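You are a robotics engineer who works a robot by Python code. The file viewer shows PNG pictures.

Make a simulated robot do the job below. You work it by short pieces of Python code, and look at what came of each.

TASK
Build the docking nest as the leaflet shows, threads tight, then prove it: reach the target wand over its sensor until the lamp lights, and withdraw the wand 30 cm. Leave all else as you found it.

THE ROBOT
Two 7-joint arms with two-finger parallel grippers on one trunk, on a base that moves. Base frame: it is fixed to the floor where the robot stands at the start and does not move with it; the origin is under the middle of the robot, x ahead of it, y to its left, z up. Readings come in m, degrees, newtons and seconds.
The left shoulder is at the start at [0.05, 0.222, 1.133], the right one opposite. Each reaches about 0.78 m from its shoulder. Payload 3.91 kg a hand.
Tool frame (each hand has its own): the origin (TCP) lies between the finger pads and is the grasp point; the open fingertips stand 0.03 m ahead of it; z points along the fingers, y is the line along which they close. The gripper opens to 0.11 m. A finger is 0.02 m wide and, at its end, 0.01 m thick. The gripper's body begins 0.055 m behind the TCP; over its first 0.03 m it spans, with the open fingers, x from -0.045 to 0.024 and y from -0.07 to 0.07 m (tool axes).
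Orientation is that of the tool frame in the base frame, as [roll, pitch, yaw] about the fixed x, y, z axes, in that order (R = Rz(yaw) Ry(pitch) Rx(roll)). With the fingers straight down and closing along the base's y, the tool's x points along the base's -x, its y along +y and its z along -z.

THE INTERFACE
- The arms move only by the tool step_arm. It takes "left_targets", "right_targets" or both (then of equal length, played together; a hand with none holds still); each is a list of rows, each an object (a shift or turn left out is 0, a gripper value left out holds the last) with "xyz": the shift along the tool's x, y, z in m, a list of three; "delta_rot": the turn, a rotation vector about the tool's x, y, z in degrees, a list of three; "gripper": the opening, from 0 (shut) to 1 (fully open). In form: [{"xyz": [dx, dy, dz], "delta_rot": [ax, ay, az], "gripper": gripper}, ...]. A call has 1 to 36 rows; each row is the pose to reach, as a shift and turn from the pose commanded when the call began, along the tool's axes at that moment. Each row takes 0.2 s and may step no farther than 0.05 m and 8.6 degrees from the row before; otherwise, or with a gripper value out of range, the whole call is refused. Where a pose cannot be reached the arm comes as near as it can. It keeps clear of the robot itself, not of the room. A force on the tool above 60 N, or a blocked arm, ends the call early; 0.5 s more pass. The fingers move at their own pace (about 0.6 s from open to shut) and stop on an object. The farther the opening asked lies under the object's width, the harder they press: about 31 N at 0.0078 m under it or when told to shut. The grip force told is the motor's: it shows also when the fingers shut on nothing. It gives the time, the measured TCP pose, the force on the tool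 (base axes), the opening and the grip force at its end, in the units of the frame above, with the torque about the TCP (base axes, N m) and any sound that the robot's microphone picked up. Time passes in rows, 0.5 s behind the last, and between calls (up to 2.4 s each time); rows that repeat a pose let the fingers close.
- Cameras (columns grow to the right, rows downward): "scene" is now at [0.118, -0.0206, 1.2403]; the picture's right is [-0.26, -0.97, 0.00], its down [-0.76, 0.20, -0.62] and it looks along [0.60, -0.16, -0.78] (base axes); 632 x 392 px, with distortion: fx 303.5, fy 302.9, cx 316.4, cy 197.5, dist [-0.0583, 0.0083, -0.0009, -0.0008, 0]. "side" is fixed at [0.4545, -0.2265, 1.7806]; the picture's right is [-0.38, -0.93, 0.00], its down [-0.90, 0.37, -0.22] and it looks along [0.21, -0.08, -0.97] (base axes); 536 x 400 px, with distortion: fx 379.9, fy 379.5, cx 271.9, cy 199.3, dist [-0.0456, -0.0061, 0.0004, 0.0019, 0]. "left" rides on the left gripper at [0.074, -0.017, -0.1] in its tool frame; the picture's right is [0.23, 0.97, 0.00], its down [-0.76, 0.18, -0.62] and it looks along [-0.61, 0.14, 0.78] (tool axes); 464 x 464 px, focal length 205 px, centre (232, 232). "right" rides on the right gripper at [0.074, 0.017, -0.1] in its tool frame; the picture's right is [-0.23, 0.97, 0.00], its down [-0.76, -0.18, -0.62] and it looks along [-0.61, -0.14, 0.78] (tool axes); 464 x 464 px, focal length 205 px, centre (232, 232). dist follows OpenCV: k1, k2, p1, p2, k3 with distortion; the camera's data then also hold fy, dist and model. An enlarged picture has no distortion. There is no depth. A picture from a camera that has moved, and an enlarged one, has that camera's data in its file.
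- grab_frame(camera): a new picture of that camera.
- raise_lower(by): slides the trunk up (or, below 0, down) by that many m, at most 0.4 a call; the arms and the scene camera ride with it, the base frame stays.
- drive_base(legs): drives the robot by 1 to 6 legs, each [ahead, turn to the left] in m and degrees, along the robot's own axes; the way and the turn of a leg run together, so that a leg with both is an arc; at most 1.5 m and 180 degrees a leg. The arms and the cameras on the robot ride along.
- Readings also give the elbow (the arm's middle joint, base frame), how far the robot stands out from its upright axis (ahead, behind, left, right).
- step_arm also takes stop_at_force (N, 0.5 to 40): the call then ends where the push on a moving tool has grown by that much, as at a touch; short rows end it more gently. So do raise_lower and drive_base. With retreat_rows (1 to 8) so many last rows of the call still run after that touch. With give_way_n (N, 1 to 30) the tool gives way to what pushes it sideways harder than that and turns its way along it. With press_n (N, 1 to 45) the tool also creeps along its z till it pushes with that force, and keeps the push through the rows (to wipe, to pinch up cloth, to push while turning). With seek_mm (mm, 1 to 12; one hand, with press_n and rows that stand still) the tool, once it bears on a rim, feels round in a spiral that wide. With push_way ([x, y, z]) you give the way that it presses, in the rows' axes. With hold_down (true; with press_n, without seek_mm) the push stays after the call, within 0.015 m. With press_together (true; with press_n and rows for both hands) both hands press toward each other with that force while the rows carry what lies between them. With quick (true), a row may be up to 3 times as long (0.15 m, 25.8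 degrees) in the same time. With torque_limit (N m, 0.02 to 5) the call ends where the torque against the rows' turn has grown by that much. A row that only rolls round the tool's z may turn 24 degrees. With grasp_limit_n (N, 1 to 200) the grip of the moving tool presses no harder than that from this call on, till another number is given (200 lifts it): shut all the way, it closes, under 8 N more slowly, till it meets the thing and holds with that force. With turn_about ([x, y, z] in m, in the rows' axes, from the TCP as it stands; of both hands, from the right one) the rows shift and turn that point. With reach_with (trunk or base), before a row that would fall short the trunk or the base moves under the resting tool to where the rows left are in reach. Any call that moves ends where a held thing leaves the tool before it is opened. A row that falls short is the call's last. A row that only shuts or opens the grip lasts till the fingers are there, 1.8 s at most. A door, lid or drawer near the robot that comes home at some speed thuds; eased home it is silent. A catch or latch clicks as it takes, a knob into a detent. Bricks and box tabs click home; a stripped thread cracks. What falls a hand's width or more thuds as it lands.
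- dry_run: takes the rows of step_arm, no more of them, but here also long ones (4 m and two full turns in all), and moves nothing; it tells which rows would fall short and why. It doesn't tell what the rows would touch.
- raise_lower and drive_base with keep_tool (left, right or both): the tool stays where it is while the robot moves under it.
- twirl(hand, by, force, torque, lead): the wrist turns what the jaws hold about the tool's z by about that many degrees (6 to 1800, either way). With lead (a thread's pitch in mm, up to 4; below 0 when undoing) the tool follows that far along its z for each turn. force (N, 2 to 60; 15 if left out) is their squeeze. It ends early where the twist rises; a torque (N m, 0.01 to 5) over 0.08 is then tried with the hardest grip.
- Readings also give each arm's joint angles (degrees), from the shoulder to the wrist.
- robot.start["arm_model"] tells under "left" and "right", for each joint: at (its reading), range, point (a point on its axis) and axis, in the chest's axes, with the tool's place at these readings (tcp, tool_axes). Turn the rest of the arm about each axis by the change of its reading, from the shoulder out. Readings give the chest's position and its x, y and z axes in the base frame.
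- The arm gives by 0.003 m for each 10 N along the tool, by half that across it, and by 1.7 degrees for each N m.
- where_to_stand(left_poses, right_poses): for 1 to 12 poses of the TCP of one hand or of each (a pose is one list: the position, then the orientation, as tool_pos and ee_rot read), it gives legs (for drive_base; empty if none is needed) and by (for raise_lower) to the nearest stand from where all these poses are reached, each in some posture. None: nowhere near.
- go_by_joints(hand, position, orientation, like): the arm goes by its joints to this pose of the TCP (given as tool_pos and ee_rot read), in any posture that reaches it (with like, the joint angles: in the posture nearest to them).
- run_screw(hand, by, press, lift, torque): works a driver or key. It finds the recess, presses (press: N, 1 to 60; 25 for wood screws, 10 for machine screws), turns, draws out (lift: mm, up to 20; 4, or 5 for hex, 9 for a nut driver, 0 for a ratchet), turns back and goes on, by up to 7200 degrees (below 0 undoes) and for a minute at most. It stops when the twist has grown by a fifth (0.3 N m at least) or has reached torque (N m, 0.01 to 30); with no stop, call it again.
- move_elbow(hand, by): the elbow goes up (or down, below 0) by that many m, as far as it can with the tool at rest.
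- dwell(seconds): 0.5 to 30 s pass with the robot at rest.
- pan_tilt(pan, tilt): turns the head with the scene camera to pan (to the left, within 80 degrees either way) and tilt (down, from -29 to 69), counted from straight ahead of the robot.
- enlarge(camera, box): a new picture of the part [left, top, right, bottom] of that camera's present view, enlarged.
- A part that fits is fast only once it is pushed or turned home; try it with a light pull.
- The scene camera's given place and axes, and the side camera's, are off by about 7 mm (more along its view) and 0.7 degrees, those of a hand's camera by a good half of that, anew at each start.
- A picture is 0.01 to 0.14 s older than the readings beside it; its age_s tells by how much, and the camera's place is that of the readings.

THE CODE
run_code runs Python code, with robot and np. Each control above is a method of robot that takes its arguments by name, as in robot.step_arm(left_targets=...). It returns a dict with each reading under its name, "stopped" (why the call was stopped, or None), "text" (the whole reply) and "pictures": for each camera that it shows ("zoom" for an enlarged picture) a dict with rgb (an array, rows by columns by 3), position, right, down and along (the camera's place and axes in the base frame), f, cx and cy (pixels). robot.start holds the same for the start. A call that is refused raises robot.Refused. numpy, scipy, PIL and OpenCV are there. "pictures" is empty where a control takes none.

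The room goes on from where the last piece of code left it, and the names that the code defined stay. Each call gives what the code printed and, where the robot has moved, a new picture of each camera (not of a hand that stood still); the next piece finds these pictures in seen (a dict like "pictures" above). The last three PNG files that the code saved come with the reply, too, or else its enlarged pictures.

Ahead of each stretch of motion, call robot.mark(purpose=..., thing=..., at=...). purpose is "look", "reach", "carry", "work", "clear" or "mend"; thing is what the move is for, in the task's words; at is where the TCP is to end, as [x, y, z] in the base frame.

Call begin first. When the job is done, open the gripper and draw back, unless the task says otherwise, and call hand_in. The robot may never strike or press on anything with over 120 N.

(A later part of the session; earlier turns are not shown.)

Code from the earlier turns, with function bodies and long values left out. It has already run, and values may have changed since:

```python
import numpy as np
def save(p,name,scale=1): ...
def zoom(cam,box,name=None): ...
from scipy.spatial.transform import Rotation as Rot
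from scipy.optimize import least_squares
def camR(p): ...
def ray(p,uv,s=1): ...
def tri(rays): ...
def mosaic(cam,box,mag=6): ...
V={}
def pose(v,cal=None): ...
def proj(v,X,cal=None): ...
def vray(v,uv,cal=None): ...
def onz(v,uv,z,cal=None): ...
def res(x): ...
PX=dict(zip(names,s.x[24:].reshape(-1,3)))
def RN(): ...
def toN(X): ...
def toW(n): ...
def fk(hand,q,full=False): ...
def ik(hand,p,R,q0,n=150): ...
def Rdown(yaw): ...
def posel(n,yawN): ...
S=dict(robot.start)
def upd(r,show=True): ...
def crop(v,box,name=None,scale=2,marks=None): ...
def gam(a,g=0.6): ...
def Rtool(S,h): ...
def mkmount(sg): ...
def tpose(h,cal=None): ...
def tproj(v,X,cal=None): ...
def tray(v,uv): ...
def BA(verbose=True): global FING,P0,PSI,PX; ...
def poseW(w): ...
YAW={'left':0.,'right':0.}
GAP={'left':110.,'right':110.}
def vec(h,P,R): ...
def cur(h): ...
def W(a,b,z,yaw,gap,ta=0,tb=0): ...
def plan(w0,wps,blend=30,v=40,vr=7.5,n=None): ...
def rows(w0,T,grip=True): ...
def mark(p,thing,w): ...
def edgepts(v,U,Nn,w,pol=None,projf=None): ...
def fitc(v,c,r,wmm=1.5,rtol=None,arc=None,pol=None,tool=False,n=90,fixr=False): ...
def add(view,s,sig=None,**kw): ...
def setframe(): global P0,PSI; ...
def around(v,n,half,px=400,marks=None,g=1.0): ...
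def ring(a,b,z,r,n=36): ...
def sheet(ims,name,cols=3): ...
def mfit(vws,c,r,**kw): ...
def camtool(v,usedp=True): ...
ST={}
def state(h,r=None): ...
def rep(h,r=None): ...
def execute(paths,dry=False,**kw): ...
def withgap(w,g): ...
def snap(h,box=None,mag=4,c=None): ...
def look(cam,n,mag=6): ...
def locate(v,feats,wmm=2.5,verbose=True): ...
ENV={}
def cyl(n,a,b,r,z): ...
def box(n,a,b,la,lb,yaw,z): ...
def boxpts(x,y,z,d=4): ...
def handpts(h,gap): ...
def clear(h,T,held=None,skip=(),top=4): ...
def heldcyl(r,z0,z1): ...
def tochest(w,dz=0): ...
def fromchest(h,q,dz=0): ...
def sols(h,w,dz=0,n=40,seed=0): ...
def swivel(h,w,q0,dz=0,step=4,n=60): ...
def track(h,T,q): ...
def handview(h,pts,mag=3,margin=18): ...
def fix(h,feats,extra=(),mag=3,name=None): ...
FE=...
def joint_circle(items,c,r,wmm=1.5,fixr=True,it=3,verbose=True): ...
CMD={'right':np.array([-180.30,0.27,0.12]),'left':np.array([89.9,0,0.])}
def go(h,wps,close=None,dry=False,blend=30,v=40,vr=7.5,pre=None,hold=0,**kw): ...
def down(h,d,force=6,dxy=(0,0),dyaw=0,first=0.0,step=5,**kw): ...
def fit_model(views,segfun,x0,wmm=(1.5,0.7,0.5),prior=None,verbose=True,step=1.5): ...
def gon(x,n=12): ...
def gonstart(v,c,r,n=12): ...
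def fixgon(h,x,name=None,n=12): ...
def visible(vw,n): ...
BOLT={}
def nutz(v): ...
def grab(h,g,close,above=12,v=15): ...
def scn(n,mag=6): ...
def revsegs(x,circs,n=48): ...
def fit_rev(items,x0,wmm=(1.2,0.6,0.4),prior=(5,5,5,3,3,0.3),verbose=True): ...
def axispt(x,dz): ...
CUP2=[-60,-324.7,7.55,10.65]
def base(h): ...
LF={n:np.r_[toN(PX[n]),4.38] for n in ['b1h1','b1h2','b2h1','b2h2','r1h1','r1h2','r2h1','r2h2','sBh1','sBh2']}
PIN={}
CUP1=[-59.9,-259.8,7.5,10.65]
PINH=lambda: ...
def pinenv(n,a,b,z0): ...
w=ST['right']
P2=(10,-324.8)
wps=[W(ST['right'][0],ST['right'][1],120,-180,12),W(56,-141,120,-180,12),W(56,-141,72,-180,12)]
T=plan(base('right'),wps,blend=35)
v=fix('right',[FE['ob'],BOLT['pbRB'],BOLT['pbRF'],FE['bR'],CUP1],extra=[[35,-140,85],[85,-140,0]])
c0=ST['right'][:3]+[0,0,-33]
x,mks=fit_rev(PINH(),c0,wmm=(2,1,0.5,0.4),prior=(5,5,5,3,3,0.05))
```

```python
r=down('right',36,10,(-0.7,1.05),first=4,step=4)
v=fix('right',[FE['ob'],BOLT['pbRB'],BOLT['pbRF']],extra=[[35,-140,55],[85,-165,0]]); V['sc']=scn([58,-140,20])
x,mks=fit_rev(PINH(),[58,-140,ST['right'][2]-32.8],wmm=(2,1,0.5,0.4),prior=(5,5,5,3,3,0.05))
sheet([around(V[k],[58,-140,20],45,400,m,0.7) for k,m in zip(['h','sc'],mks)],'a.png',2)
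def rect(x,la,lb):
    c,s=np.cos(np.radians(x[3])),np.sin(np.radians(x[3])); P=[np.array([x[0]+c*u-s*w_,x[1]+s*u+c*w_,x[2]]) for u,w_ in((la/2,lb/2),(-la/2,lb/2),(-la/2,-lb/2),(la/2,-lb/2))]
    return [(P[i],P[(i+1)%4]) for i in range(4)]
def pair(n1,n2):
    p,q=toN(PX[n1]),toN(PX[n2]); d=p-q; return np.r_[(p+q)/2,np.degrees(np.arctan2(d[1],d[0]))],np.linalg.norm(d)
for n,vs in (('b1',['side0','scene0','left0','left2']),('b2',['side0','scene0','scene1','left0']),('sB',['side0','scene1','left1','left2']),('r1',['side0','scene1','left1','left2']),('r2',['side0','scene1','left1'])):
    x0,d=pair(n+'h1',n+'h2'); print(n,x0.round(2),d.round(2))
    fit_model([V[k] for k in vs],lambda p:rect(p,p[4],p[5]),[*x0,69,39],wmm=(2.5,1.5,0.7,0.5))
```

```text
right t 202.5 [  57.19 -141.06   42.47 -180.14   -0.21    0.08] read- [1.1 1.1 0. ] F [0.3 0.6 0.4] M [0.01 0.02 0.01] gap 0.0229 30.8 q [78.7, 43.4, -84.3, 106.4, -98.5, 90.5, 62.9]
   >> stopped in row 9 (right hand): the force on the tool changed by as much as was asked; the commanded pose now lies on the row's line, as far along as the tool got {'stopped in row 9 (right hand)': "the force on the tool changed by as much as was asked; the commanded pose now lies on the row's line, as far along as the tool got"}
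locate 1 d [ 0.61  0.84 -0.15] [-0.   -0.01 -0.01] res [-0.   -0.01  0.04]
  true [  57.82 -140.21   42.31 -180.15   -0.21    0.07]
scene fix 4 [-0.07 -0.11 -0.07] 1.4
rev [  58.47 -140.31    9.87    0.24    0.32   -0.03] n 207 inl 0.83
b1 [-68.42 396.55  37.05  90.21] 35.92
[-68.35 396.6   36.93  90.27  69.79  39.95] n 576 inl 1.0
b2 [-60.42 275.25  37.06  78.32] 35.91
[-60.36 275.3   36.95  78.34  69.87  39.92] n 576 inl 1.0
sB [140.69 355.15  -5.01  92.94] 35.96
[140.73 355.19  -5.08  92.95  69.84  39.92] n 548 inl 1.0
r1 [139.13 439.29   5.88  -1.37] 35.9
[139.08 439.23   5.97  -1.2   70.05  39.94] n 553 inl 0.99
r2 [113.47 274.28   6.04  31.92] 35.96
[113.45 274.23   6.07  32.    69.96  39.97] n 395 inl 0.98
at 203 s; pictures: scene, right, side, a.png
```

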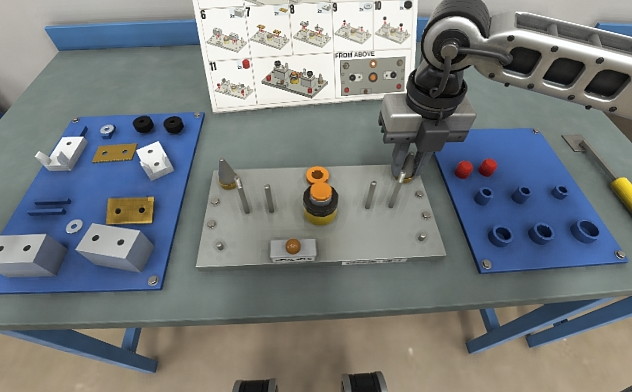

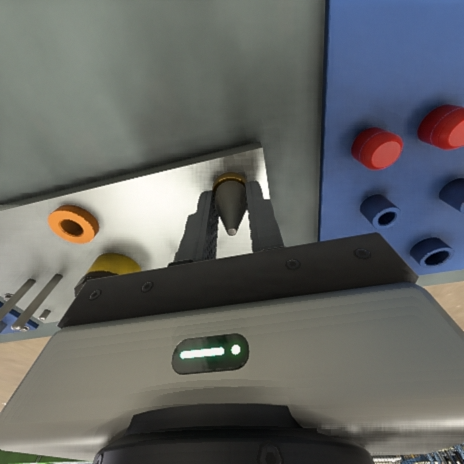

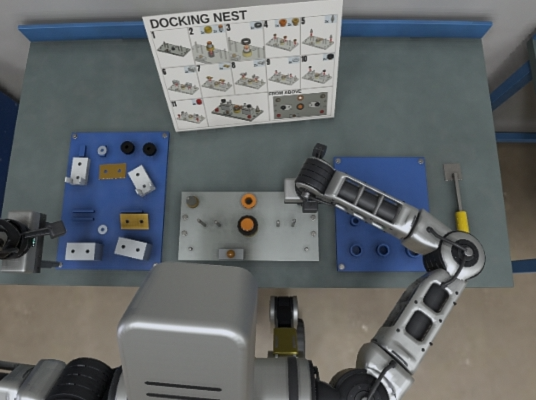

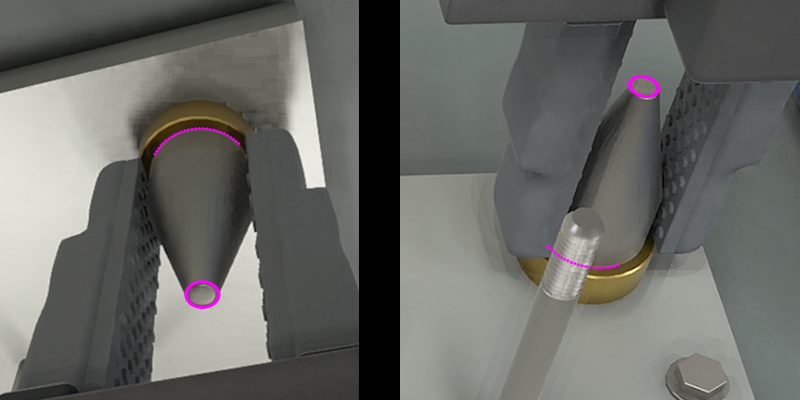

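```python
pinenv('pinR',58,-140,10)
BL1=(-68.35,396.6,90.27); BL2=(-60.36,275.3,78.34)
box('blk1',BL1[0],BL1[1],70,40,BL1[2],37); box('blk2',BL2[0],BL2[1],70,40,BL2[2],37)
GAP['left']=60; YAW['left']=90; state('left'); print(ST['left'])
w0=base('right'); w1=withgap(w0,36)
TR=np.vstack([[w1],plan(w1,[W(w0[0]+1,w0[1],140,-180,36),W(68,-370,150,-180,38)],blend=40)])
l0=base('left'); TL=plan(l0,[W(BL1[0],BL1[1],82,BL1[2],56)],n=len(TR))
clear('right',TR,skip=('bb1','plate','pinR')); clear('left',TL)
execute({'left':(l0,TL),'right':(w0,TR)},dry=True)
mark('reach','riser block',W(BL1[0],BL1[1],49,0,0))
r=execute({'left':(l0,TL),'right':(w0,TR)}); CMD['left']=TL[-1][3:6].copy(); CMD['right']=TR[-1][3:6].copy()
LF['w1']=np.r_[toN(PX['w1']),11.85]
v=fix('left',[LF['b1h1'],LF['b1h2'],LF['w1'],BOLT['tLFL'],LF['r1h1'],LF['r1h2']],mag=3)
mk=np.vstack([np.linspace(A,B,8) for A,B in rect([BL1[0],BL1[1],37,BL1[2]],70,40)]); sheet([around(v,[BL1[0],BL1[1],37],55,450,mk,0.8)],'a.png',1)
```

```text
[-68.995  395.669  170.2731  90.2289  -0.2906  -0.1428  60.    ]
clear: [(('finger', 'pinRm'), 9.8), (('finger', 'pinRt'), 13.5), (('body', 'studR'), 18.6), (('finger', 'pbBR'), 22.1)]
clear: [(('finger', 'blk1'), 17.0), (('finger', 'w1'), 59.6), (('finger', 'trayL'), 60.0), (('finger', 'table'), 68.0)]
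every row is in reach
left t 205.3 [-67.13 395.18  80.75  90.49  -0.08  -0.1 ] read- [ 0.1 -0.4  0.3] F [ 0.2 -0.1  0.2] M [ 0.02 -0.01 -0.01] gap 0.0564 0.1 q [113.2, 93.2, -113.8, 128.3, -91.3, 90.2, -54.3]
right t 205.3 [  67.15 -370.51  147.18 -180.09    0.13   -0.15] read- [0.8 0.2 2.2] F [ 0.3  0.9 -0.4] M [-0.01  0.03  0.02] gap 0.037 0.1 q [86.2, 69.9, -73.6, 94.5, -90.2, 102.8, 24.7]
locate 5 d [0.14 0.05 0.46] [ 0.12  0.14 -0.05] res [-0.02  0.04 -0.   -0.03 -0.01  0.05 -0.06  0.02 -0.01  0.06 -0.11 -0.07  0.05  0.05 -0.05]
  true [-67.21 395.34  81.33  90.43  -0.03   0.07]
at 205 s; pictures: scene, right, left, side, a.png
```

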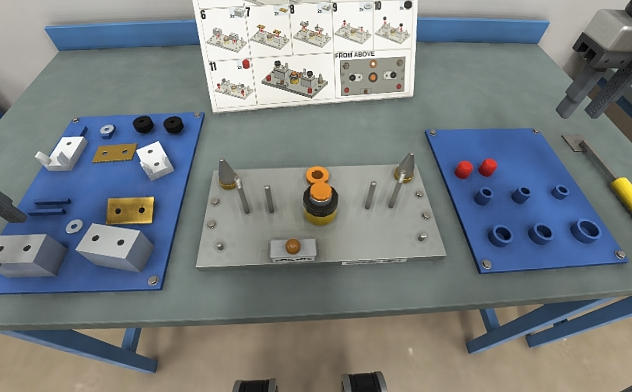

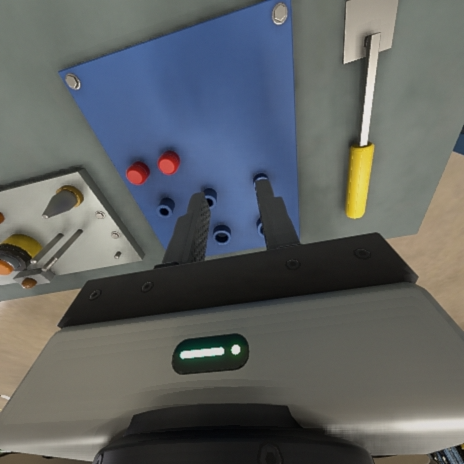

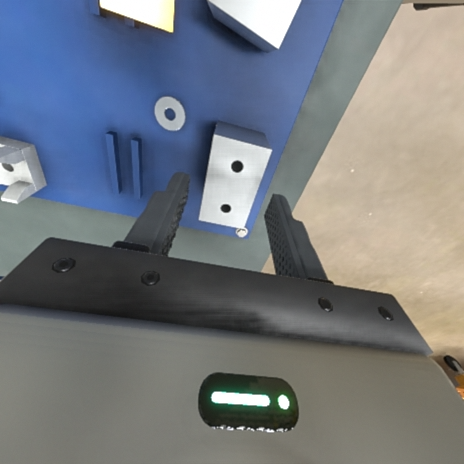

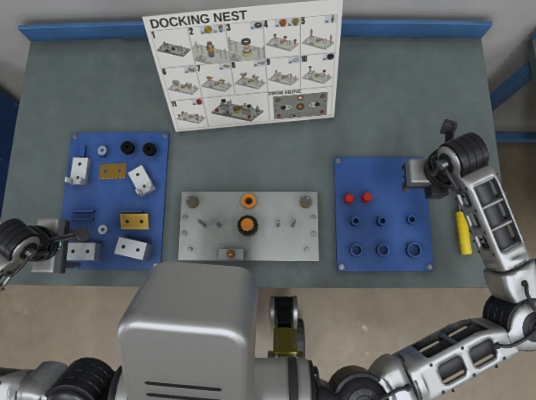

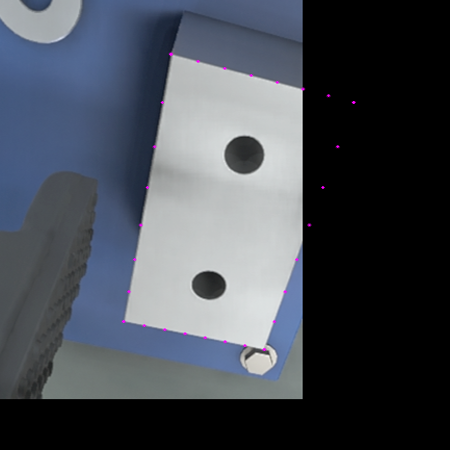

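```python
TOP={}
for n,b,z in (('studL',108,81),('dowL',72,60.5),('dowR',-72,60.5),('studR',-108,81)):
    vs=[k for k in ['side0','scene1','left1','right4'] if visible(k,[0,b,z])]
    TOP[n]=joint_circle([(V[k],None) for k in vs],[0,b,z],2.8,wmm=0.7,fixr=False)
r=grab('left',W(BL1[0],BL1[1],49.5,BL1[2],54),28,above=20)
assert 0.036<S['left_finger_gap']<0.042
ENV.pop('blk1')
HB=boxpts((-35,35),(-20,20),(12,57),6)
wps=[W(ST['left'][0],ST['left'][1],160,90,28),W(-10,150,175,90,28),W(0,-90,175,90,28),W(0,-90,146,90,28)]
T=plan(base('left'),wps,blend=[40,60,20]); clear('left',np.array([withgap(x,39) for x in T]),HB,skip=('trayL','table'),top=6)
mark('carry','riser block',W(0,-90,57,0,0))
r=go('left',wps,blend=[40,60,20])
```

```text
[  0.09 107.93  81.4    2.67] rms 0.094 [1.0, 0.88, 1.0, 1.0]
[-0.27 71.8  60.41  2.28] rms 0.377 [0.94, 0.91, 0.9, 1.0]
[  0.06 -71.82  60.75   2.34] rms 0.392 [0.82, 0.91, 1.0]
[   0.1  -107.9    81.43    2.67] rms 0.103 [1.0, 0.96, 1.0]
left t 207.1 [-69.02 398.27  50.55  90.35  -0.1   -0.03] read- [ 0.9 -0.7  0. ] F [-0.2  0.1 -0.6] M [ 0.04 -0.02  0.  ] gap 0.0396 30.7 q [109.0, 93.1, -116.6, 127.8, -95.5, 84.6, -54.6]
   >> None {'left_mean force': [-0.24, -0.05, 0.41], 'right_mean force': [-0.09, -0.23, -0.08]}
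clear: [(('held', 'studR'), 8.0), (('held', 'dowR'), 28.0), (('held', 'w1'), 28.1), (('held', 'studL'), 36.2), (('finger', 'studR'), 38.9), (('finger', 'w1'), 43.8)]
left t 211.2 [  2.07 -90.37 144.94  90.44  -0.18  -0.07] read- [ 1.9 -0.9  2.1] F [ 0.2  0.1 -3.9] M [-0.02  0.01  0.03] gap 0.0396 30.9 q [110.5, -7.0, -101.1, 81.5, -67.5, 80.3, -5.0]
at 211 s; pictures: scene, left, side
```

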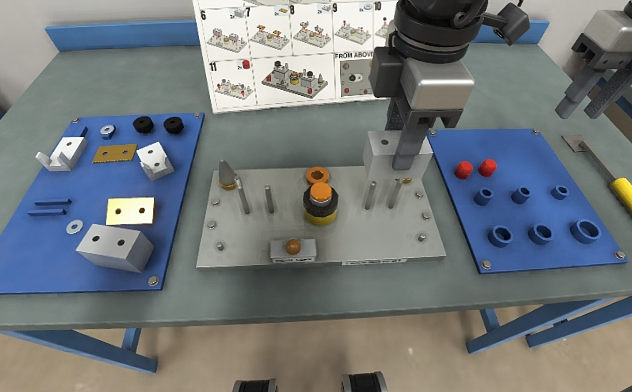

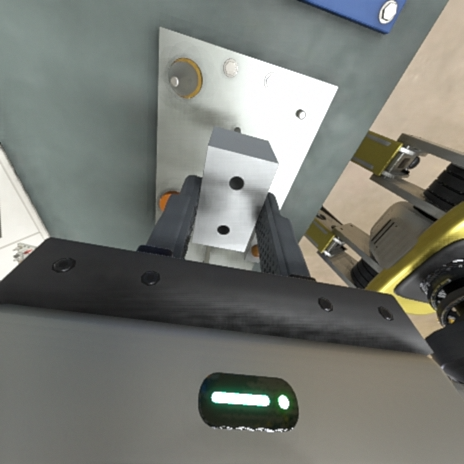

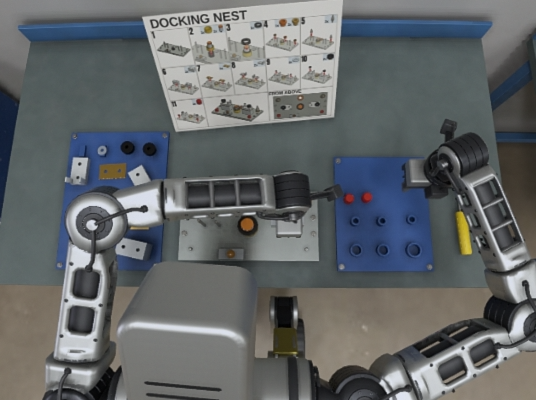

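```python
def curve_pts(feats,step=1.5):
    """feats: ('c',a,b,z,r[,arc]) or ('s',P,Q) -> points and tangents"""
    P=[];T=[]
    for f in feats:
        if f[0]=='c':
            a0,a1=f[5] if len(f)>5 else (0,360); t=np.radians(np.arange(a0,a1,max(4,np.degrees(0.6/f[4])))); P.append(np.c_[f[1]+f[4]*np.cos(t),f[2]+f[4]*np.sin(t),f[3]+0*t]); T.append(np.c_[-np.sin(t),np.cos(t),0*t])
        else:
            A,B=np.array(f[1],float),np.array(f[2],float); L=np.linalg.norm(B-A); n=int(np.clip(L/step,3,40)); t=np.linspace(min(0.15,1.5/L),1-min(0.15,1.5/L),n); P.append(A+(B-A)*t[:,None]); T.append(np.tile((B-A)/L,(n,1)))
    return np.vstack(P),np.vstack(T)
def match(v,X,Tn,w):
    P,R=pose(v); dep=(toW(X)-P)@R[:,2]; U=proj(v,toW(X)); D=proj(v,toW(X+0.1*Tn))-U; Nn=np.stack([D[:,1],-D[:,0]],1); Nn/=np.linalg.norm(Nn,axis=1,keepdims=True)+1e-12
    H,Wd=v['rgb'].shape[:2]; ok=np.where((dep>0.02)&(U[:,0]>6)&(U[:,0]<Wd-6)&(U[:,1]>6)&(U[:,1]<H-6))[0]
    if not len(ok): return ok,U[ok],Nn[ok]
    wp=np.maximum(w*v['f']/dep[ok]/1000,1.3); e=edgepts(v,U[ok],Nn[ok],wp.max()); keep={}
    for i,o,g in e:
        i=int(i)
        if abs(o)>wp[i]*1.05 or g<2.5: continue
        s_=min(g,25)*np.exp(-(o/wp[i])**2)
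        if s_>keep.get(i,(0,0))[0]: keep[i]=(s_,o)
    I=np.array(list(keep),int); return ok[I],U[ok[I]]+np.array([keep[i][1] for i in I]).reshape(-1,1)*Nn[ok[I]],Nn[ok[I]]
def locate2(v,feats,ws=(3,1.5,0.7,0.4),verbose=True):
    X,Tn=curve_pts(feats); x=np.zeros(6); v['dpose']=x
    for w in ws:
        I,px,n=match(v,X,Tn,w)
        def res(x):
            v['dpose']=x; r=((proj(v,toW(X[I]))-px)*n).sum(1); c=max(0.6,w*0.8)
            return np.r_[np.sign(r)*c*np.sqrt(np.log1p((r/c)**2))/1.2,x[:3]/0.0012,x[3:]/0.0012]
        s=least_squares(res,x,x_scale=0.001); x=s.x; v['dpose']=x
    sd=np.sqrt(np.diag(np.linalg.inv(s.jac.T@s.jac)))
    if verbose: print('locate2 n',len(I),'inl',(np.abs(s.fun[:-6])<0.6).mean().round(2),'d',(x[:3]@RN()*1000).round(2),np.degrees(x[3:]).round(2),'sd',(sd[:3]*1000).round(2))
    return camtool(v)
def Cf(x): return ('c',*[float(t) for t in x[:4]])
def rectf(x,la,lb): return [('s',A,B) for A,B in rect(x,la,lb)]
xp=fit_model([V[k] for k in ['side0','scene1','left1','right4','right1']],lambda p:rect(p,p[4],p[5]),[0,0,0,0,170,340],wmm=(1.5,0.7,0.5),step=4)
PLATE=rectf([0,0,0,0],169.8,339.8)+[Cf(BOLT[k]) for k in ['pbLB','pbLF','pbRB','pbRF']]+[Cf(FE[k]) for k in ['bL','bR','ob']]+[Cf(BOLT[k]) for k in ['tRFL','tRBL','tLFR','tLBR']]
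def fix2(h,feats,box=(0,0,464,270),mag=3,name=None):
    v=mosaic(h,list(box),mag); ST[h]=locate2(v,feats); print('  true',ST[h][:6].round(2)); V[name or 'h']=v; return v
def posed(x,P): return P@(Rot.from_rotvec(np.radians([x[4],x[5],0])).as_matrix()@Rot.from_euler('z',x[3],degrees=True).as_matrix()).T
def fit_obj(items,x0,ws=(2.5,1.2,0.6,0.4),prior=(5,5,3,3,2,2),verbose=True):
    """items=[(view,feats in the part's frame)]; x=[a,b,z,yaw,tilt_a,tilt_b]"""
    x=np.r_[np.array(x0,float),np.zeros(6-len(x0))]; x0=x.copy(); C=[curve_pts(f) for v,f in items]
    for w in ws:
        D=[(v,X)+match(v,posed(x,X)+x[:3],posed(x,Tn),w) for (v,f),(X,Tn) in zip(items,C)]
        def res(x):
            r=np.concatenate([((proj(v,toW(posed(x,X[I])+x[:3]))-px)*n).sum(1) for v,X,I,px,n in D]); c=max(0.6,w*0.8)
            return np.r_[np.sign(r)*c*np.sqrt(np.log1p((r/c)**2)),(x-x0)/np.array(prior)]
        s=least_squares(res,x); x=s.x
    if verbose: print('obj',x.round(2),'n',[len(d[2]) for d in D],'inl',(np.abs(s.fun[:-6])<0.7).mean().round(2))
    return x,[posed(x,X)+x[:3] for X,Tn in C]
def at(x,p): return posed(x,np.array(p,float))+x[:3]
TOPF=rectf([0,0,0,0],70,40)+[('c',18,0,0,4.4),('c',-18,0,0,4.4)]
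def endface(sx,h): return [('s',(35*sx,-20,-h),(35*sx,20,-h)),('s',(35*sx,-20,0),(35*sx,-20,-h)),('s',(35*sx,20,0),(35*sx,20,-h))]
def sideface(sy,h): return [('s',(-35,20*sy,-h),(35,20*sy,-h)),('s',(35,20*sy,0),(35,20*sy,-h)),('s',(-35,20*sy,0),(-35,20*sy,-h))]
v=fix2('left',PLATE,(140,0,410,262))
c0=ST['left'][:3]+[0,-1.5,-13.5]; V['sc']=scn(c0-[0,0,30],mag=4.5)
x,mks=fit_obj([(V['h'],TOPF+endface(-1,45)),(V['sc'],TOPF+sideface(1,45)+endface(1,45))],[*c0,90.4])
print('bottom holes',at(x,[[-18,0,-45],[18,0,-45]]))
sheet([around(V[k],c0-[0,0,30],70,650,np.vstack([m,ring(0,-108,81.4,2.7),ring(0,-72,60.6,2.5)]),1) for k,m in zip(['h','sc'],mks)],'a.png',2)
```

```text
[  0.16  -0.    -0.04  -0.   169.85 339.87] n 950 inl 0.99
locate2 n 382 inl 0.92 d [-0.04  0.04  1.46] [ 0.01 -0.06  0.02] sd [0.24 0.25 0.13]
  true [  2.08 -90.29 146.42  90.46  -0.15  -0.12]
scene fix 4 [-0.09 -0.12  0.02] 0.5
obj [  2.28 -90.86 132.98  90.13  -0.     0.  ] n [293, 282] inl 0.85
bottom holes [[   2.3223 -108.8602   87.9826]
 [   2.2398  -72.8603   87.9824]]
at 211 s; pictures: a.png
```

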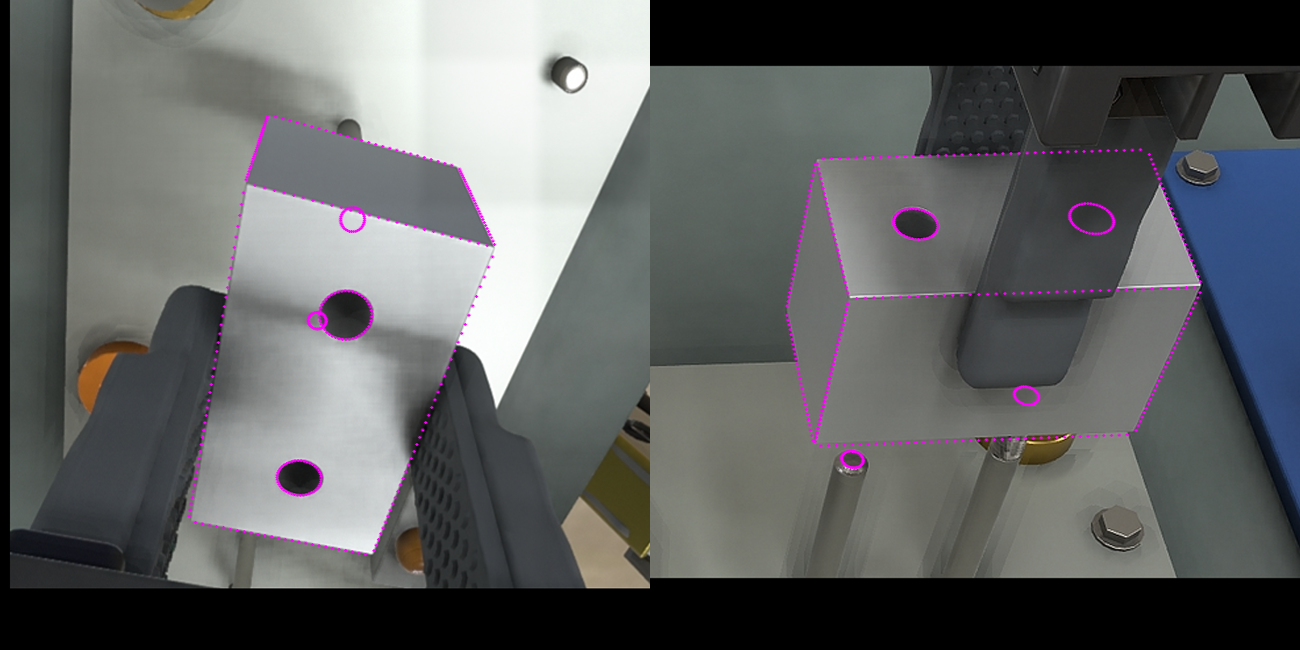

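```python
PLATE[:4]=rectf([0.15,0,0,0],169.85,339.85)
BOFF=x[:3]-ST['left'][:3]
r=down('left',93,9,(-2.2,0.93),first=2,step=5)
v=fix2('left',PLATE,(100,0,400,262)); c0=ST['left'][:3]+BOFF; V['sc']=scn(c0-[0,0,25],mag=4.5)
x,mks=fit_obj([(V['h'],TOPF+endface(-1,45)),(V['sc'],TOPF+sideface(1,45)+endface(1,45))],[*c0,90.1])
sheet([around(V[k],c0-[0,0,20],70,500,m,1) for k,m in zip(['h','sc'],mks)],'a.png',2)
```

```text
left t 212.5 [  2.32 -87.36 139.67  90.33  -0.11   0.05] read- [ 1.1 -2.1 -1.1] F [ 1.1  0.3 -1.8] M [0.   0.   0.05] gap 0.0396 30.7 q [109.9, -6.9, -101.5, 82.2, -68.1, 79.6, -4.6]
   >> stopped in row 4 (left hand): the force on the tool changed by as much as was asked; the commanded pose now lies on the row's line, as far along as the tool got {'stopped in row 4 (left hand)': "the force on the tool changed by as much as was asked; the commanded pose now lies on the row's line, as far along as the tool got"}
locate2 n 354 inl 0.95 d [-0.55 -1.71  0.44] [-0.03 -0.03  0.07] sd [0.23 0.24 0.12]
  true [  1.75 -89.12 140.07  90.4   -0.12   0.01]
scene fix 4 [-0.05 -0.15  0.09] 0.4
obj [  1.75 -89.65 126.45  90.34  -0.03   0.08] n [310, 295] inl 0.87
at 213 s; pictures: scene, left, side, a.png
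```

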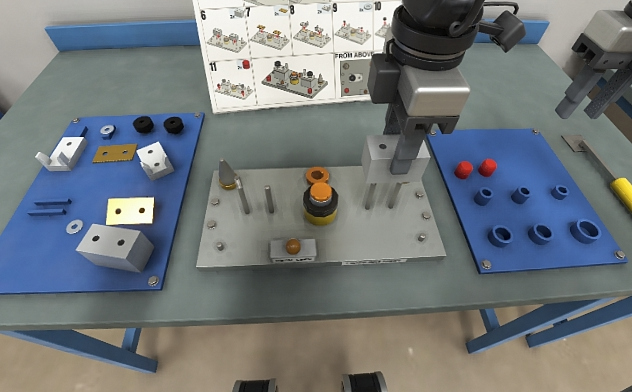

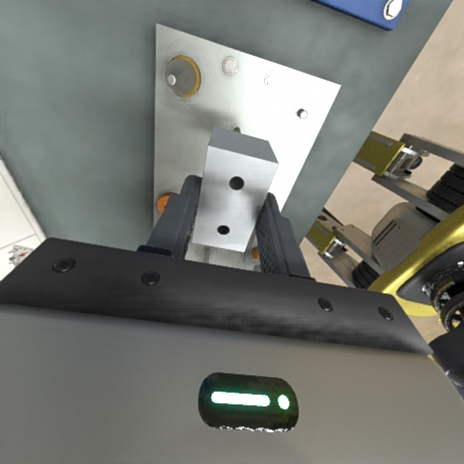

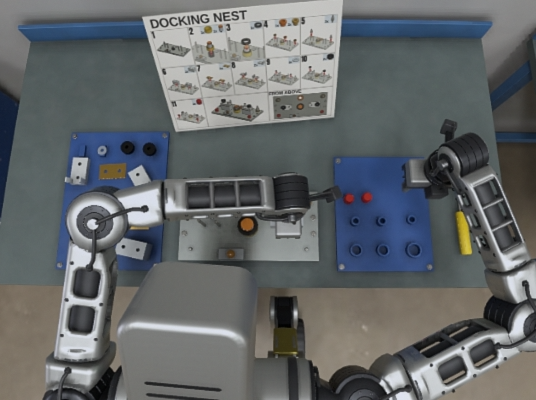

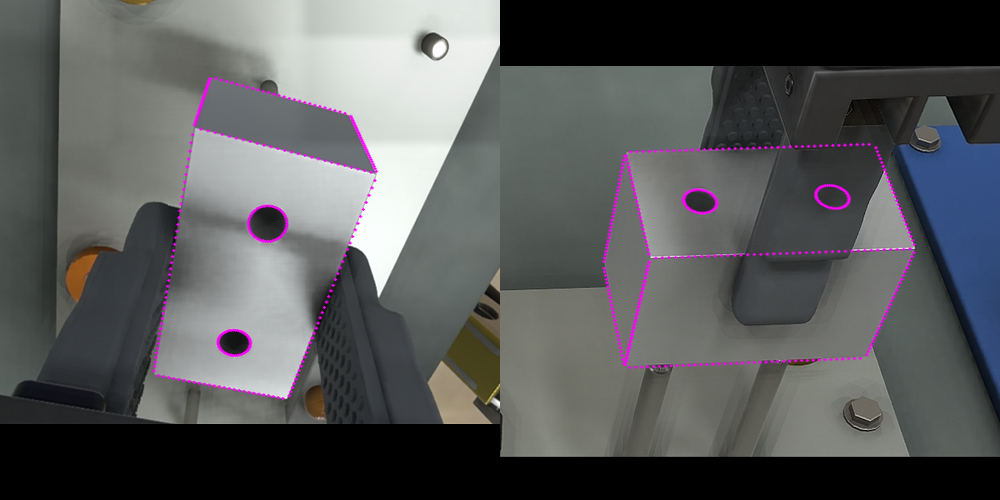

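```python
def nudge(h,d,dyaw=0):
    w0=base(h); w=w0+[d[0],d[1],d[2],dyaw,0,0,0]; r=robot.step_arm(**{h+'_targets':rows(w0,[w],grip=False)}); upd(r,False); CMD[h]=w[3:6].copy(); state(h,r); rep(h,r)
mark('mend','riser block',W(0,-90,57,0,0))
nudge('left',(-1.65,-0.3,1.2))
v=fix2('left',PLATE,(140,0,410,262)); c0=ST['left'][:3]+BOFF; V['sc']=scn(c0-[0,0,25],mag=4.5)
x,mks=fit_obj([(V['h'],TOPF+endface(-1,45)),(V['sc'],TOPF+sideface(1,45)+endface(1,45))],[*c0,90.1]); print(at(x,[[-18,0,-45],[18,0,-45]]))
sheet([around(V[k],c0-[0,0,20],70,300,m,1) for k,m in zip(['h','sc'],mks)],'a.png',2)
```

```text
left t 213.1 [ -1.42 -91.01 140.84  90.38  -0.04   0.01] read- [1.  0.5 1.2] F [ 0.4 -1.2 -2.8] M [-0.01  0.01 -0.03] gap 0.0396 31.0 q [110.1, -7.0, -101.3, 82.6, -68.0, 79.7, -4.1]
locate2 n 374 inl 0.93 d [-0.11  0.66  0.45] [-0.03 -0.03  0.01] sd [0.22 0.24 0.12]
  true [ -1.47 -90.38 141.26  90.39  -0.06  -0.03]
scene fix 4 [-0.03 -0.12  0.01] 0.5
obj [ -1.35 -90.83 127.61  90.1    0.1   -0.01] n [304, 275] inl 0.91
[[  -1.31   -108.7547   82.5838]
 [  -1.3721  -72.7548   82.6441]]
at 213 s; pictures: scene, left, side, a.png
```

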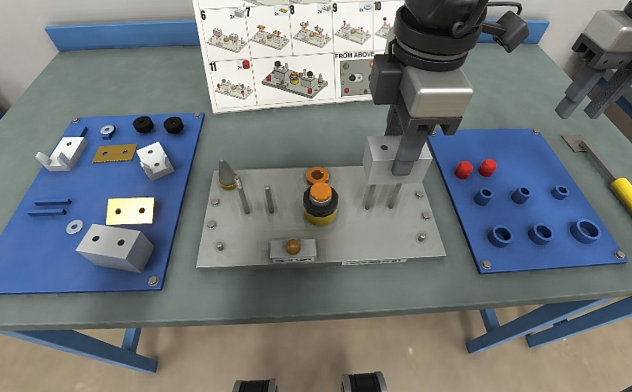

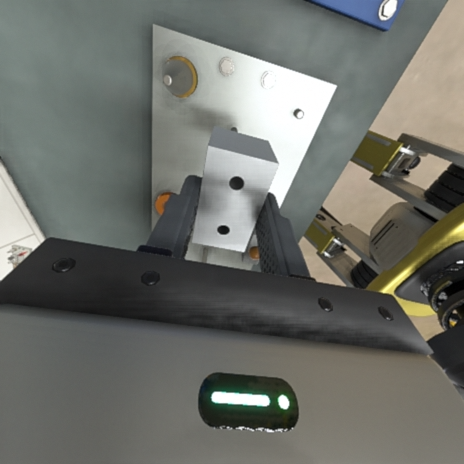

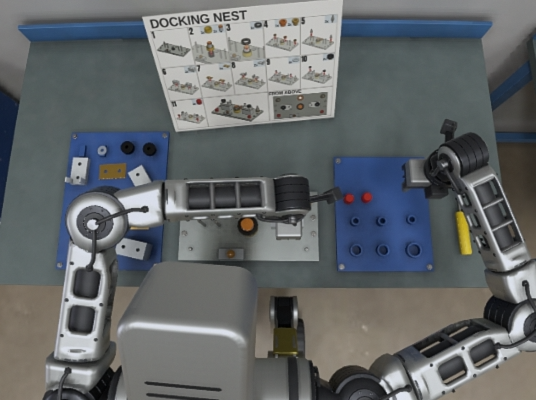

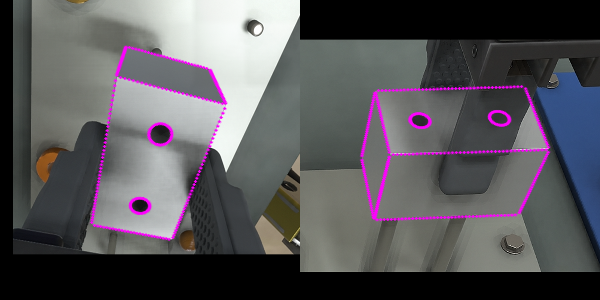

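```python
def meas_block(box,h=45,sx=1,yaw=90.1,size=300):
    v=fix2('left',PLATE,box); c0=ST['left'][:3]+BOFF; V['sc']=scn(c0-[0,0,h/2],mag=4.5)
    x,mks=fit_obj([(V['h'],TOPF+endface(-1,h)),(V['sc'],TOPF+sideface(1,h)+endface(sx,h))],[*c0,yaw]); print('lower holes',at(x,[[-18,0,-h],[18,0,-h]]).round(2).tolist())
    sheet([around(V[k],c0-[0,0,h/2],65,size,m,1) for k,m in zip(['h','sc'],mks)],'a.png',2); return x
nudge('left',(1.4,0.85,0))
x=meas_block((140,0,410,262)); e=at(x,[0,0,-45])[:2]-[0.08,-89.9]; print(e)
if np.hypot(*e)<0.9:
    mark('carry','riser block',W(0,-90,57,0,0))
    r=down('left',x[2]-45+5,9,step=5); x=meas_block((100,0,400,262))
```

```text
left t 213.7 [ -0.41 -89.29 139.83  90.46  -0.13   0.03] read- [1.1 1.1 0.9] F [-0.4 -0.5 -3.4] M [-0.01  0.02 -0.03] gap 0.0396 31.1 q [110.1, -6.8, -101.3, 82.5, -68.0, 79.7, -4.3]
locate2 n 373 inl 0.93 d [0.35 0.13 1.5 ] [-0.01 -0.06 -0.07] sd [0.23 0.24 0.12]
  true [  0.12 -89.13 141.33  90.39  -0.12  -0.02]
scene fix 4 [-0.07 -0.16  0.01] 0.5
obj [  0.2  -89.68 127.79  90.22   0.     0.04] n [311, 290] inl 0.86
lower holes [[0.24, -107.68, 82.79], [0.1, -71.68, 82.79]]
[0.0913 0.2223]
left t 218.1 [  0.44 -89.55  58.19  90.3   -0.08   0.01] read- [ 1.6 -0.   0.6] F [-0.8 -0.3 -1.9] M [ 0.07 -0.03 -0.04] gap 0.0396 31.7 q [102.1, -8.6, -108.4, 83.0, -74.9, 71.9, -2.4]
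   >> stopped in row 18 (left hand): the force on the tool changed by as much as was asked; the commanded pose now lies on the row's line, as far along as the tool got {'stopped in row 18 (left hand)': "the force on the tool changed by as much as was asked; the commanded pose now lies on the row's line, as far along as the tool got"}
locate2 n 298 inl 0.88 d [-0.18 -0.11  0.71] [-0.05 -0.01  0.03] sd [0.15 0.16 0.11]
  true [  0.27 -89.74  58.85  90.33  -0.12  -0.02]
scene fix 4 [-0.09 -0.13  0.06] 0.4
obj [  0.26 -90.26  45.21  90.34   0.07  -0.26] n [278, 294] inl 0.91
lower holes [[0.57, -108.21, 0.19], [0.36, -72.21, 0.23]]
at 218 s; pictures: scene, left, side, a.png
```

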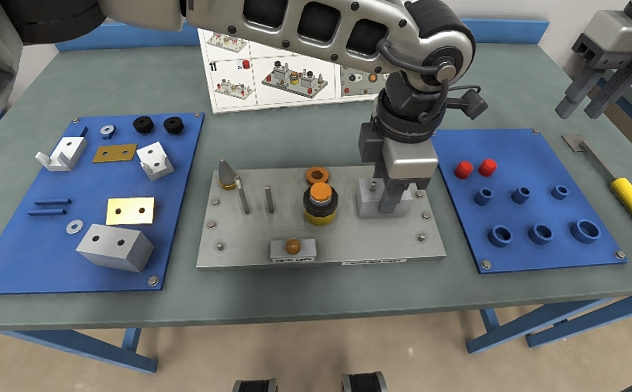

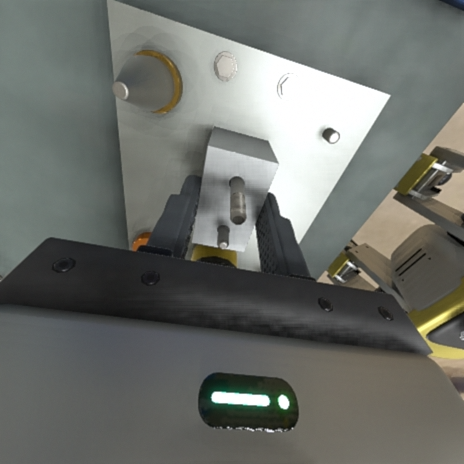

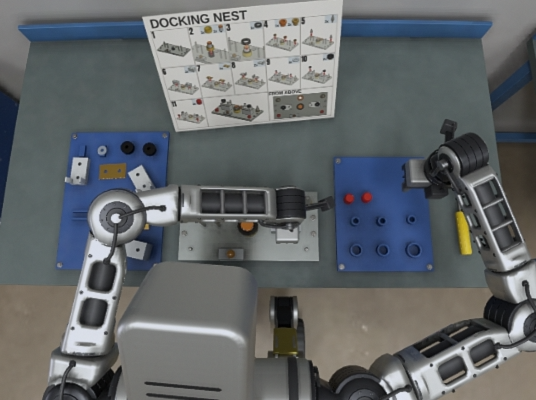

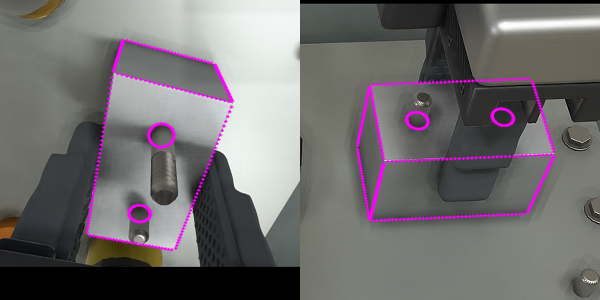

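```python
box('stackR',0,-90,40,70,0,45)
w=ST['left']
wps=[W(w[0],w[1],140,90,54),W(-15,120,145,86,54),W(BL2[0],BL2[1],125,BL2[2],56),W(BL2[0],BL2[1],82,BL2[2],56)]
clear('left',plan(withgap(w,54),wps,blend=[25,60,30]),skip=('stackR','blk2'),top=5)
mark('reach','riser block',W(BL2[0],BL2[1],49,0,0))
r=go('left',wps,pre=54,blend=[25,60,30])
def partf(x,h=None):
    x=np.r_[x,np.zeros(6-len(x))]; return rectf(x[:4],69.9,39.95)+[('c',*at(x,[s_*18,0,0]),4.38) for s_ in(1,-1)]
PART={'b2':[-60.36,275.3,36.95,78.34],'sB':[140.73,355.19,-5.05,92.95],'r1':[139.08,439.23,5.97,-1.2],'r2':[113.45,274.23,6.05,32.0]}
TRAYB=[Cf(BOLT[k]) for k in ['tLFL','tLFR','tLBL','tLBR']]
v=fix2('left',partf(PART['b2'])+PLATE+TRAYB+[Cf(LF['w1'])],(60,0,330,262))
sheet([around(v,PART['b2'][:3],55,350,curve_pts(partf(PART['b2']))[0],0.8)],'a.png',1)
```

```text
clear: [(('finger', 'studR'), 23.4), (('finger', 'dowR'), 23.4), (('finger', 'studL'), 31.6), (('finger', 'pinR'), 35.7), (('finger', 'pinRt'), 36.6)]
left t 222.0 [-61.49 276.57  80.64  78.51  -0.03  -0.35] read- [ 0.1 -0.7  0.9] F [0.7 0.2 0.5] M [-0.01  0.02  0.  ] gap 0.0559 0.0 q [113.8, 70.3, -116.9, 135.9, -87.9, 81.3, -37.9]
locate2 n 460 inl 1.0 d [-0.27 -0.58  1.35] [-0.    0.09 -0.03] sd [0.13 0.13 0.11]
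  true [-61.88 275.92  81.94  78.49  -0.07  -0.27]
at 222 s; pictures: scene, left, side, a.png
```

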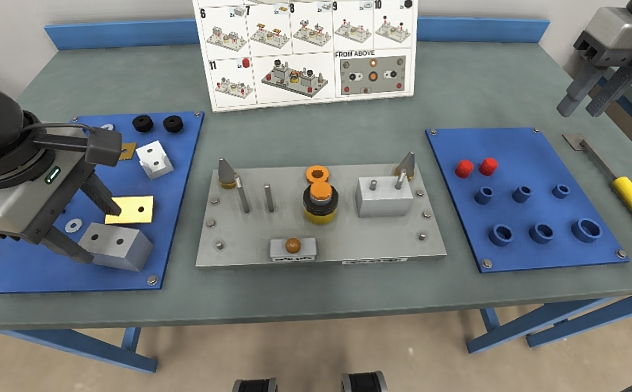

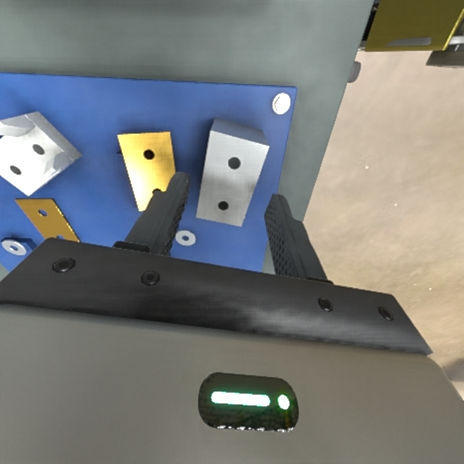

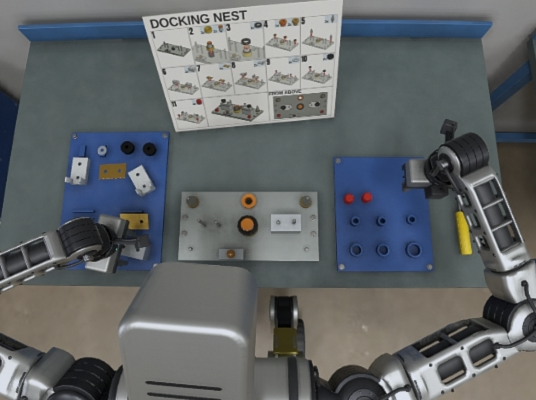

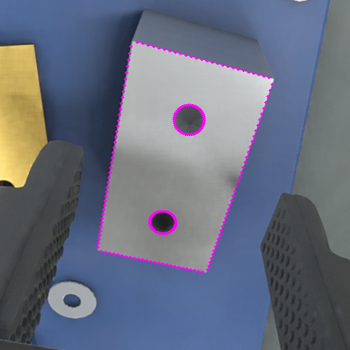

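```python
V['left3']=V['h']
r=grab('left',W(BL2[0],BL2[1],49.5,BL2[2],54),28,above=20)
assert 0.036<S['left_finger_gap']<0.042
ENV.pop('blk2')
wps=[W(ST['left'][0],ST['left'][1],165,80,28),W(-1.2,90,172,90,28),W(-1.2,90,147,90,28)]
T=plan(base('left'),wps,blend=[45,20]); clear('left',np.array([withgap(x,39) for x in T]),HB,skip=('trayL','table'),top=6)
mark('carry','riser block',W(0,90,57,0,0))
r=go('left',wps,blend=[45,20])
BOFF=np.array([0,0,-13.]); x=meas_block((120,0,410,262),sx=-1,size=450); BOFF=x[:3]-ST['left'][:3]
```

```text
left t 223.9 [-60.5  273.91  47.8   78.57  -0.06  -0.22] read- [0.6 0.2 0.3] F [-0.9 -0.2 -1.1] M [0.03 0.   0.02] gap 0.0397 31.0 q [108.4, 68.9, -119.2, 134.9, -94.0, 76.9, -36.7]
   >> None {'left_mean force': [-0.21, 0.29, 0.21], 'right_mean force': [0.25, 0.44, 0.12]}
clear: [(('held', 'studL'), 9.0), (('held', 'sA'), 22.9), (('finger', 'sA'), 26.1), (('held', 'dowL'), 29.0), (('finger', 'studL'), 39.4), (('held', 'pinLt'), 51.0)]
left t 226.3 [  0.94  92.05 149.5   90.35  -0.39   0.04] read- [ 1.6 -0.3 -0.4] F [ 0.3  0.5 -3.5] M [-0.01  0.01  0.  ] gap 0.0397 31.3 q [114.2, 27.6, -105.0, 112.3, -71.1, 79.0, -9.6]
locate2 n 194 inl 0.9 d [-0.83 -1.11  0.76] [ 0.02  0.01 -0.01] sd [0.27 0.25 0.18]
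  true [  0.1   90.97 150.27  90.34  -0.38   0.05]
scene fix 4 [-0.04 -0.16  0.07] 0.2
obj [  0.09  91.94 138.66  90.06  -0.32  -0.16] n [301, 308] inl 0.91
lower holes [[0.23, 73.69, 93.76], [0.2, 109.69, 93.56]]
at 226 s; pictures: scene, left, side, a.png
```

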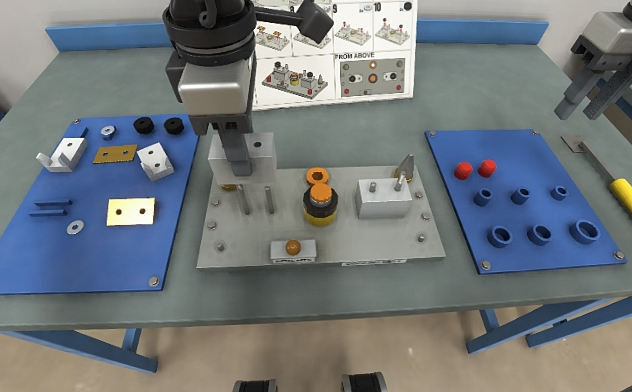

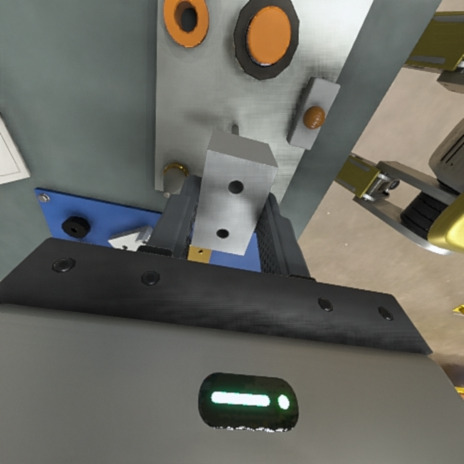

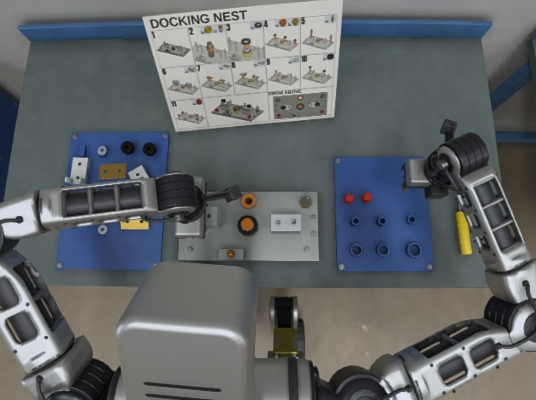

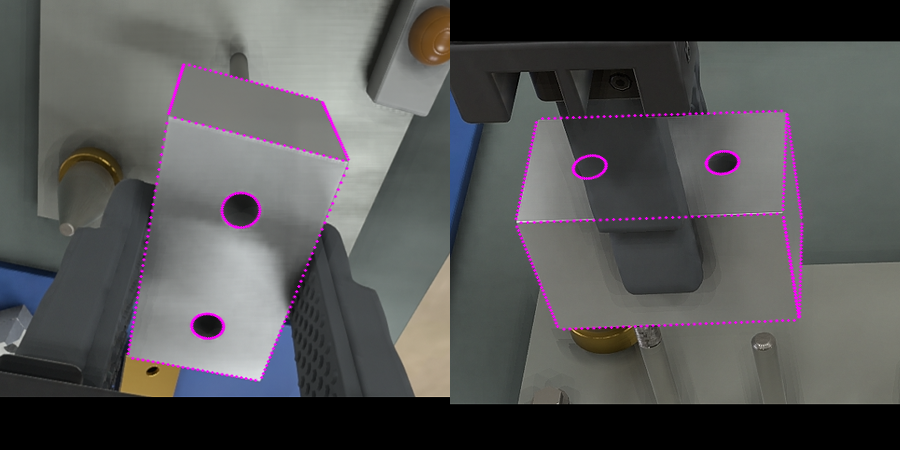

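```python
nudge('left',(-0.12,-1.8,-9.3))
x=meas_block((120,0,410,262),sx=-1); e=at(x,[0,0,-45])[:2]-[0.08,89.92]; print(e)
if np.hypot(*e)<1.0:
    r=down('left',x[2]-45+5,9,step=5); x=meas_block((60,0,400,262),sx=-1)
```

```text
left t 226.8 [ -2.31  90.17 138.86  90.22  -0.21   0.12] read- [ 1.9 -0.5  0.1] F [-0.2 -0.2 -2.8] M [ 0.01 -0.03  0.02] gap 0.0397 31.0 q [113.2, 27.2, -105.7, 112.7, -72.4, 78.1, -8.9]
locate2 n 177 inl 0.9 d [ 1.77 -0.87  1.23] [-0.03 -0.01  0.08] sd [0.26 0.25 0.18]
  true [ -0.6   89.25 140.06  90.3   -0.23   0.1 ]
scene fix 4 [ 0.01 -0.18 -0.03] 0.2
obj [ -0.62  90.36 128.33  90.05  -0.15   0.03] n [307, 331] inl 0.96
lower holes [[-0.62, 72.24, 83.37], [-0.65, 108.24, 83.28]]
[-0.7174  0.3215]
left t 231.2 [-0.5  88.75 55.36 90.25 -0.12 -0.25] read- [1.6 0.3 0.4] F [-0.1  0.3 -2.9] M [-0.04 -0.04  0.02] gap 0.0397 30.7 q [105.3, 25.0, -113.0, 113.0, -83.4, 69.6, -5.7]
   >> stopped in row 18 (left hand): the force on the tool changed by as much as was asked; the commanded pose now lies on the row's line, as far along as the tool got {'stopped in row 18 (left hand)': "the force on the tool changed by as much as was asked; the commanded pose now lies on the row's line, as far along as the tool got"}
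locate2 n 115 inl 0.9 d [1.31 0.08 0.27] [0.01 0.01 0.02] sd [0.17 0.18 0.18]
  true [ 0.77 88.83 55.63 90.26 -0.12 -0.24]
scene fix 4 [ 0.05 -0.1  -0.2 ] 0.5
obj [ 1.04 89.97 44.02 89.88  0.06 -0.06] n [268, 282] inl 0.87
lower holes [[1.05, 72.02, -1.0], [1.13, 108.02, -0.96]]
at 231 s; pictures: scene, left, side, a.png
```

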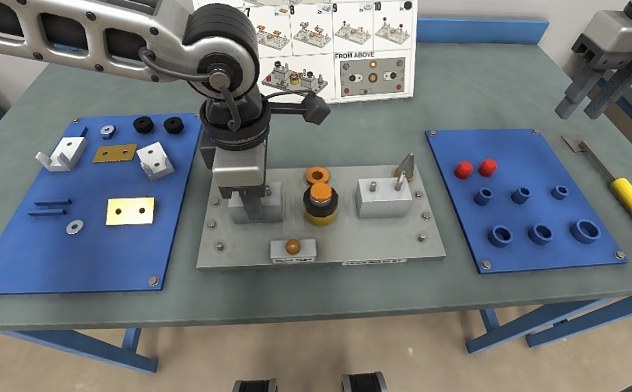

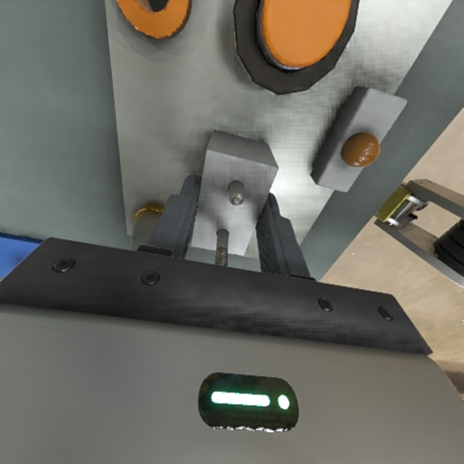

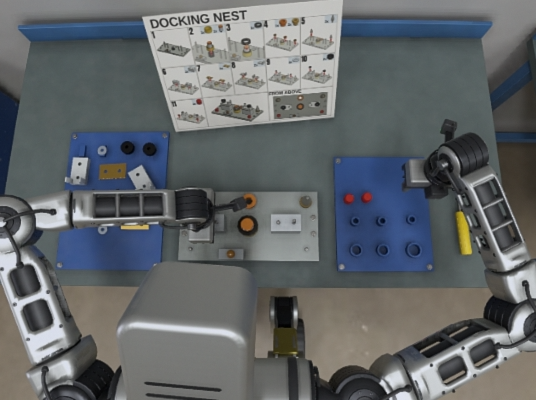

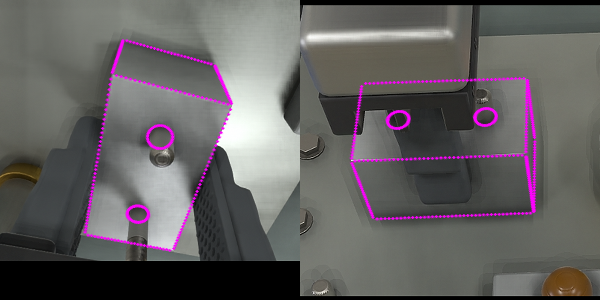

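```python
box('stackL',0,90,40,70,0,45)
xA,mks=fit_obj([(V[k],TOPF) for k in ['side0','scene1','left1','left2','left3']],[8.3,283.9,3.3,90,0,-22],prior=(5,5,3,3,3,8))
print(at(xA,[[35,20,0],[-35,20,0],[35,-20,0],[-35,-20,0]]).round(1))
# the two free rails on the left, as a pattern
rl=fit_model([V[k] for k in ['side0','scene1','left2']],lambda p:rect([p[0],p[1],p[2],90],p[3],p[4]),[13,418,1,50,6],wmm=(3,1.5,0.7,0.5))
rl2=fit_model([V[k] for k in ['side0','scene1','left2']],lambda p:rect([p[0],p[1],p[2],90],p[3],p[4]),[33,418,1,50,6],wmm=(3,1.5,0.7,0.5))
sheet([around(V[k],xA[:3]+[8,0,0],55,500,m,1) for k,m in zip(['side0','left1','left2'],[mks[0],mks[2],mks[3]])]+[around(V[k],[22,418,0],55,500,curve_pts(rectf([*rl[:3],90],*rl[3:])+rectf([*rl2[:3],90],*rl2[3:]))[0],1) for k in ['side0','scene1','left2']],'a.png')
```

```text
obj [  8.47 284.12   2.88  89.99  -0.22 -24.12] n [226, 208, 226, 100, 164] inl 0.88
[[ -9.8 319.1  -5.4]
 [ -9.8 249.1  -5.2]
 [ 26.8 319.1  10.9]
 [ 26.7 249.1  11.2]]
[ 14.87 417.96   1.08  52.62   5.71] n 222 inl 1.0
[ 34.86 417.71   0.97  52.     5.63] n 217 inl 1.0
at 231 s; pictures: a.png
```

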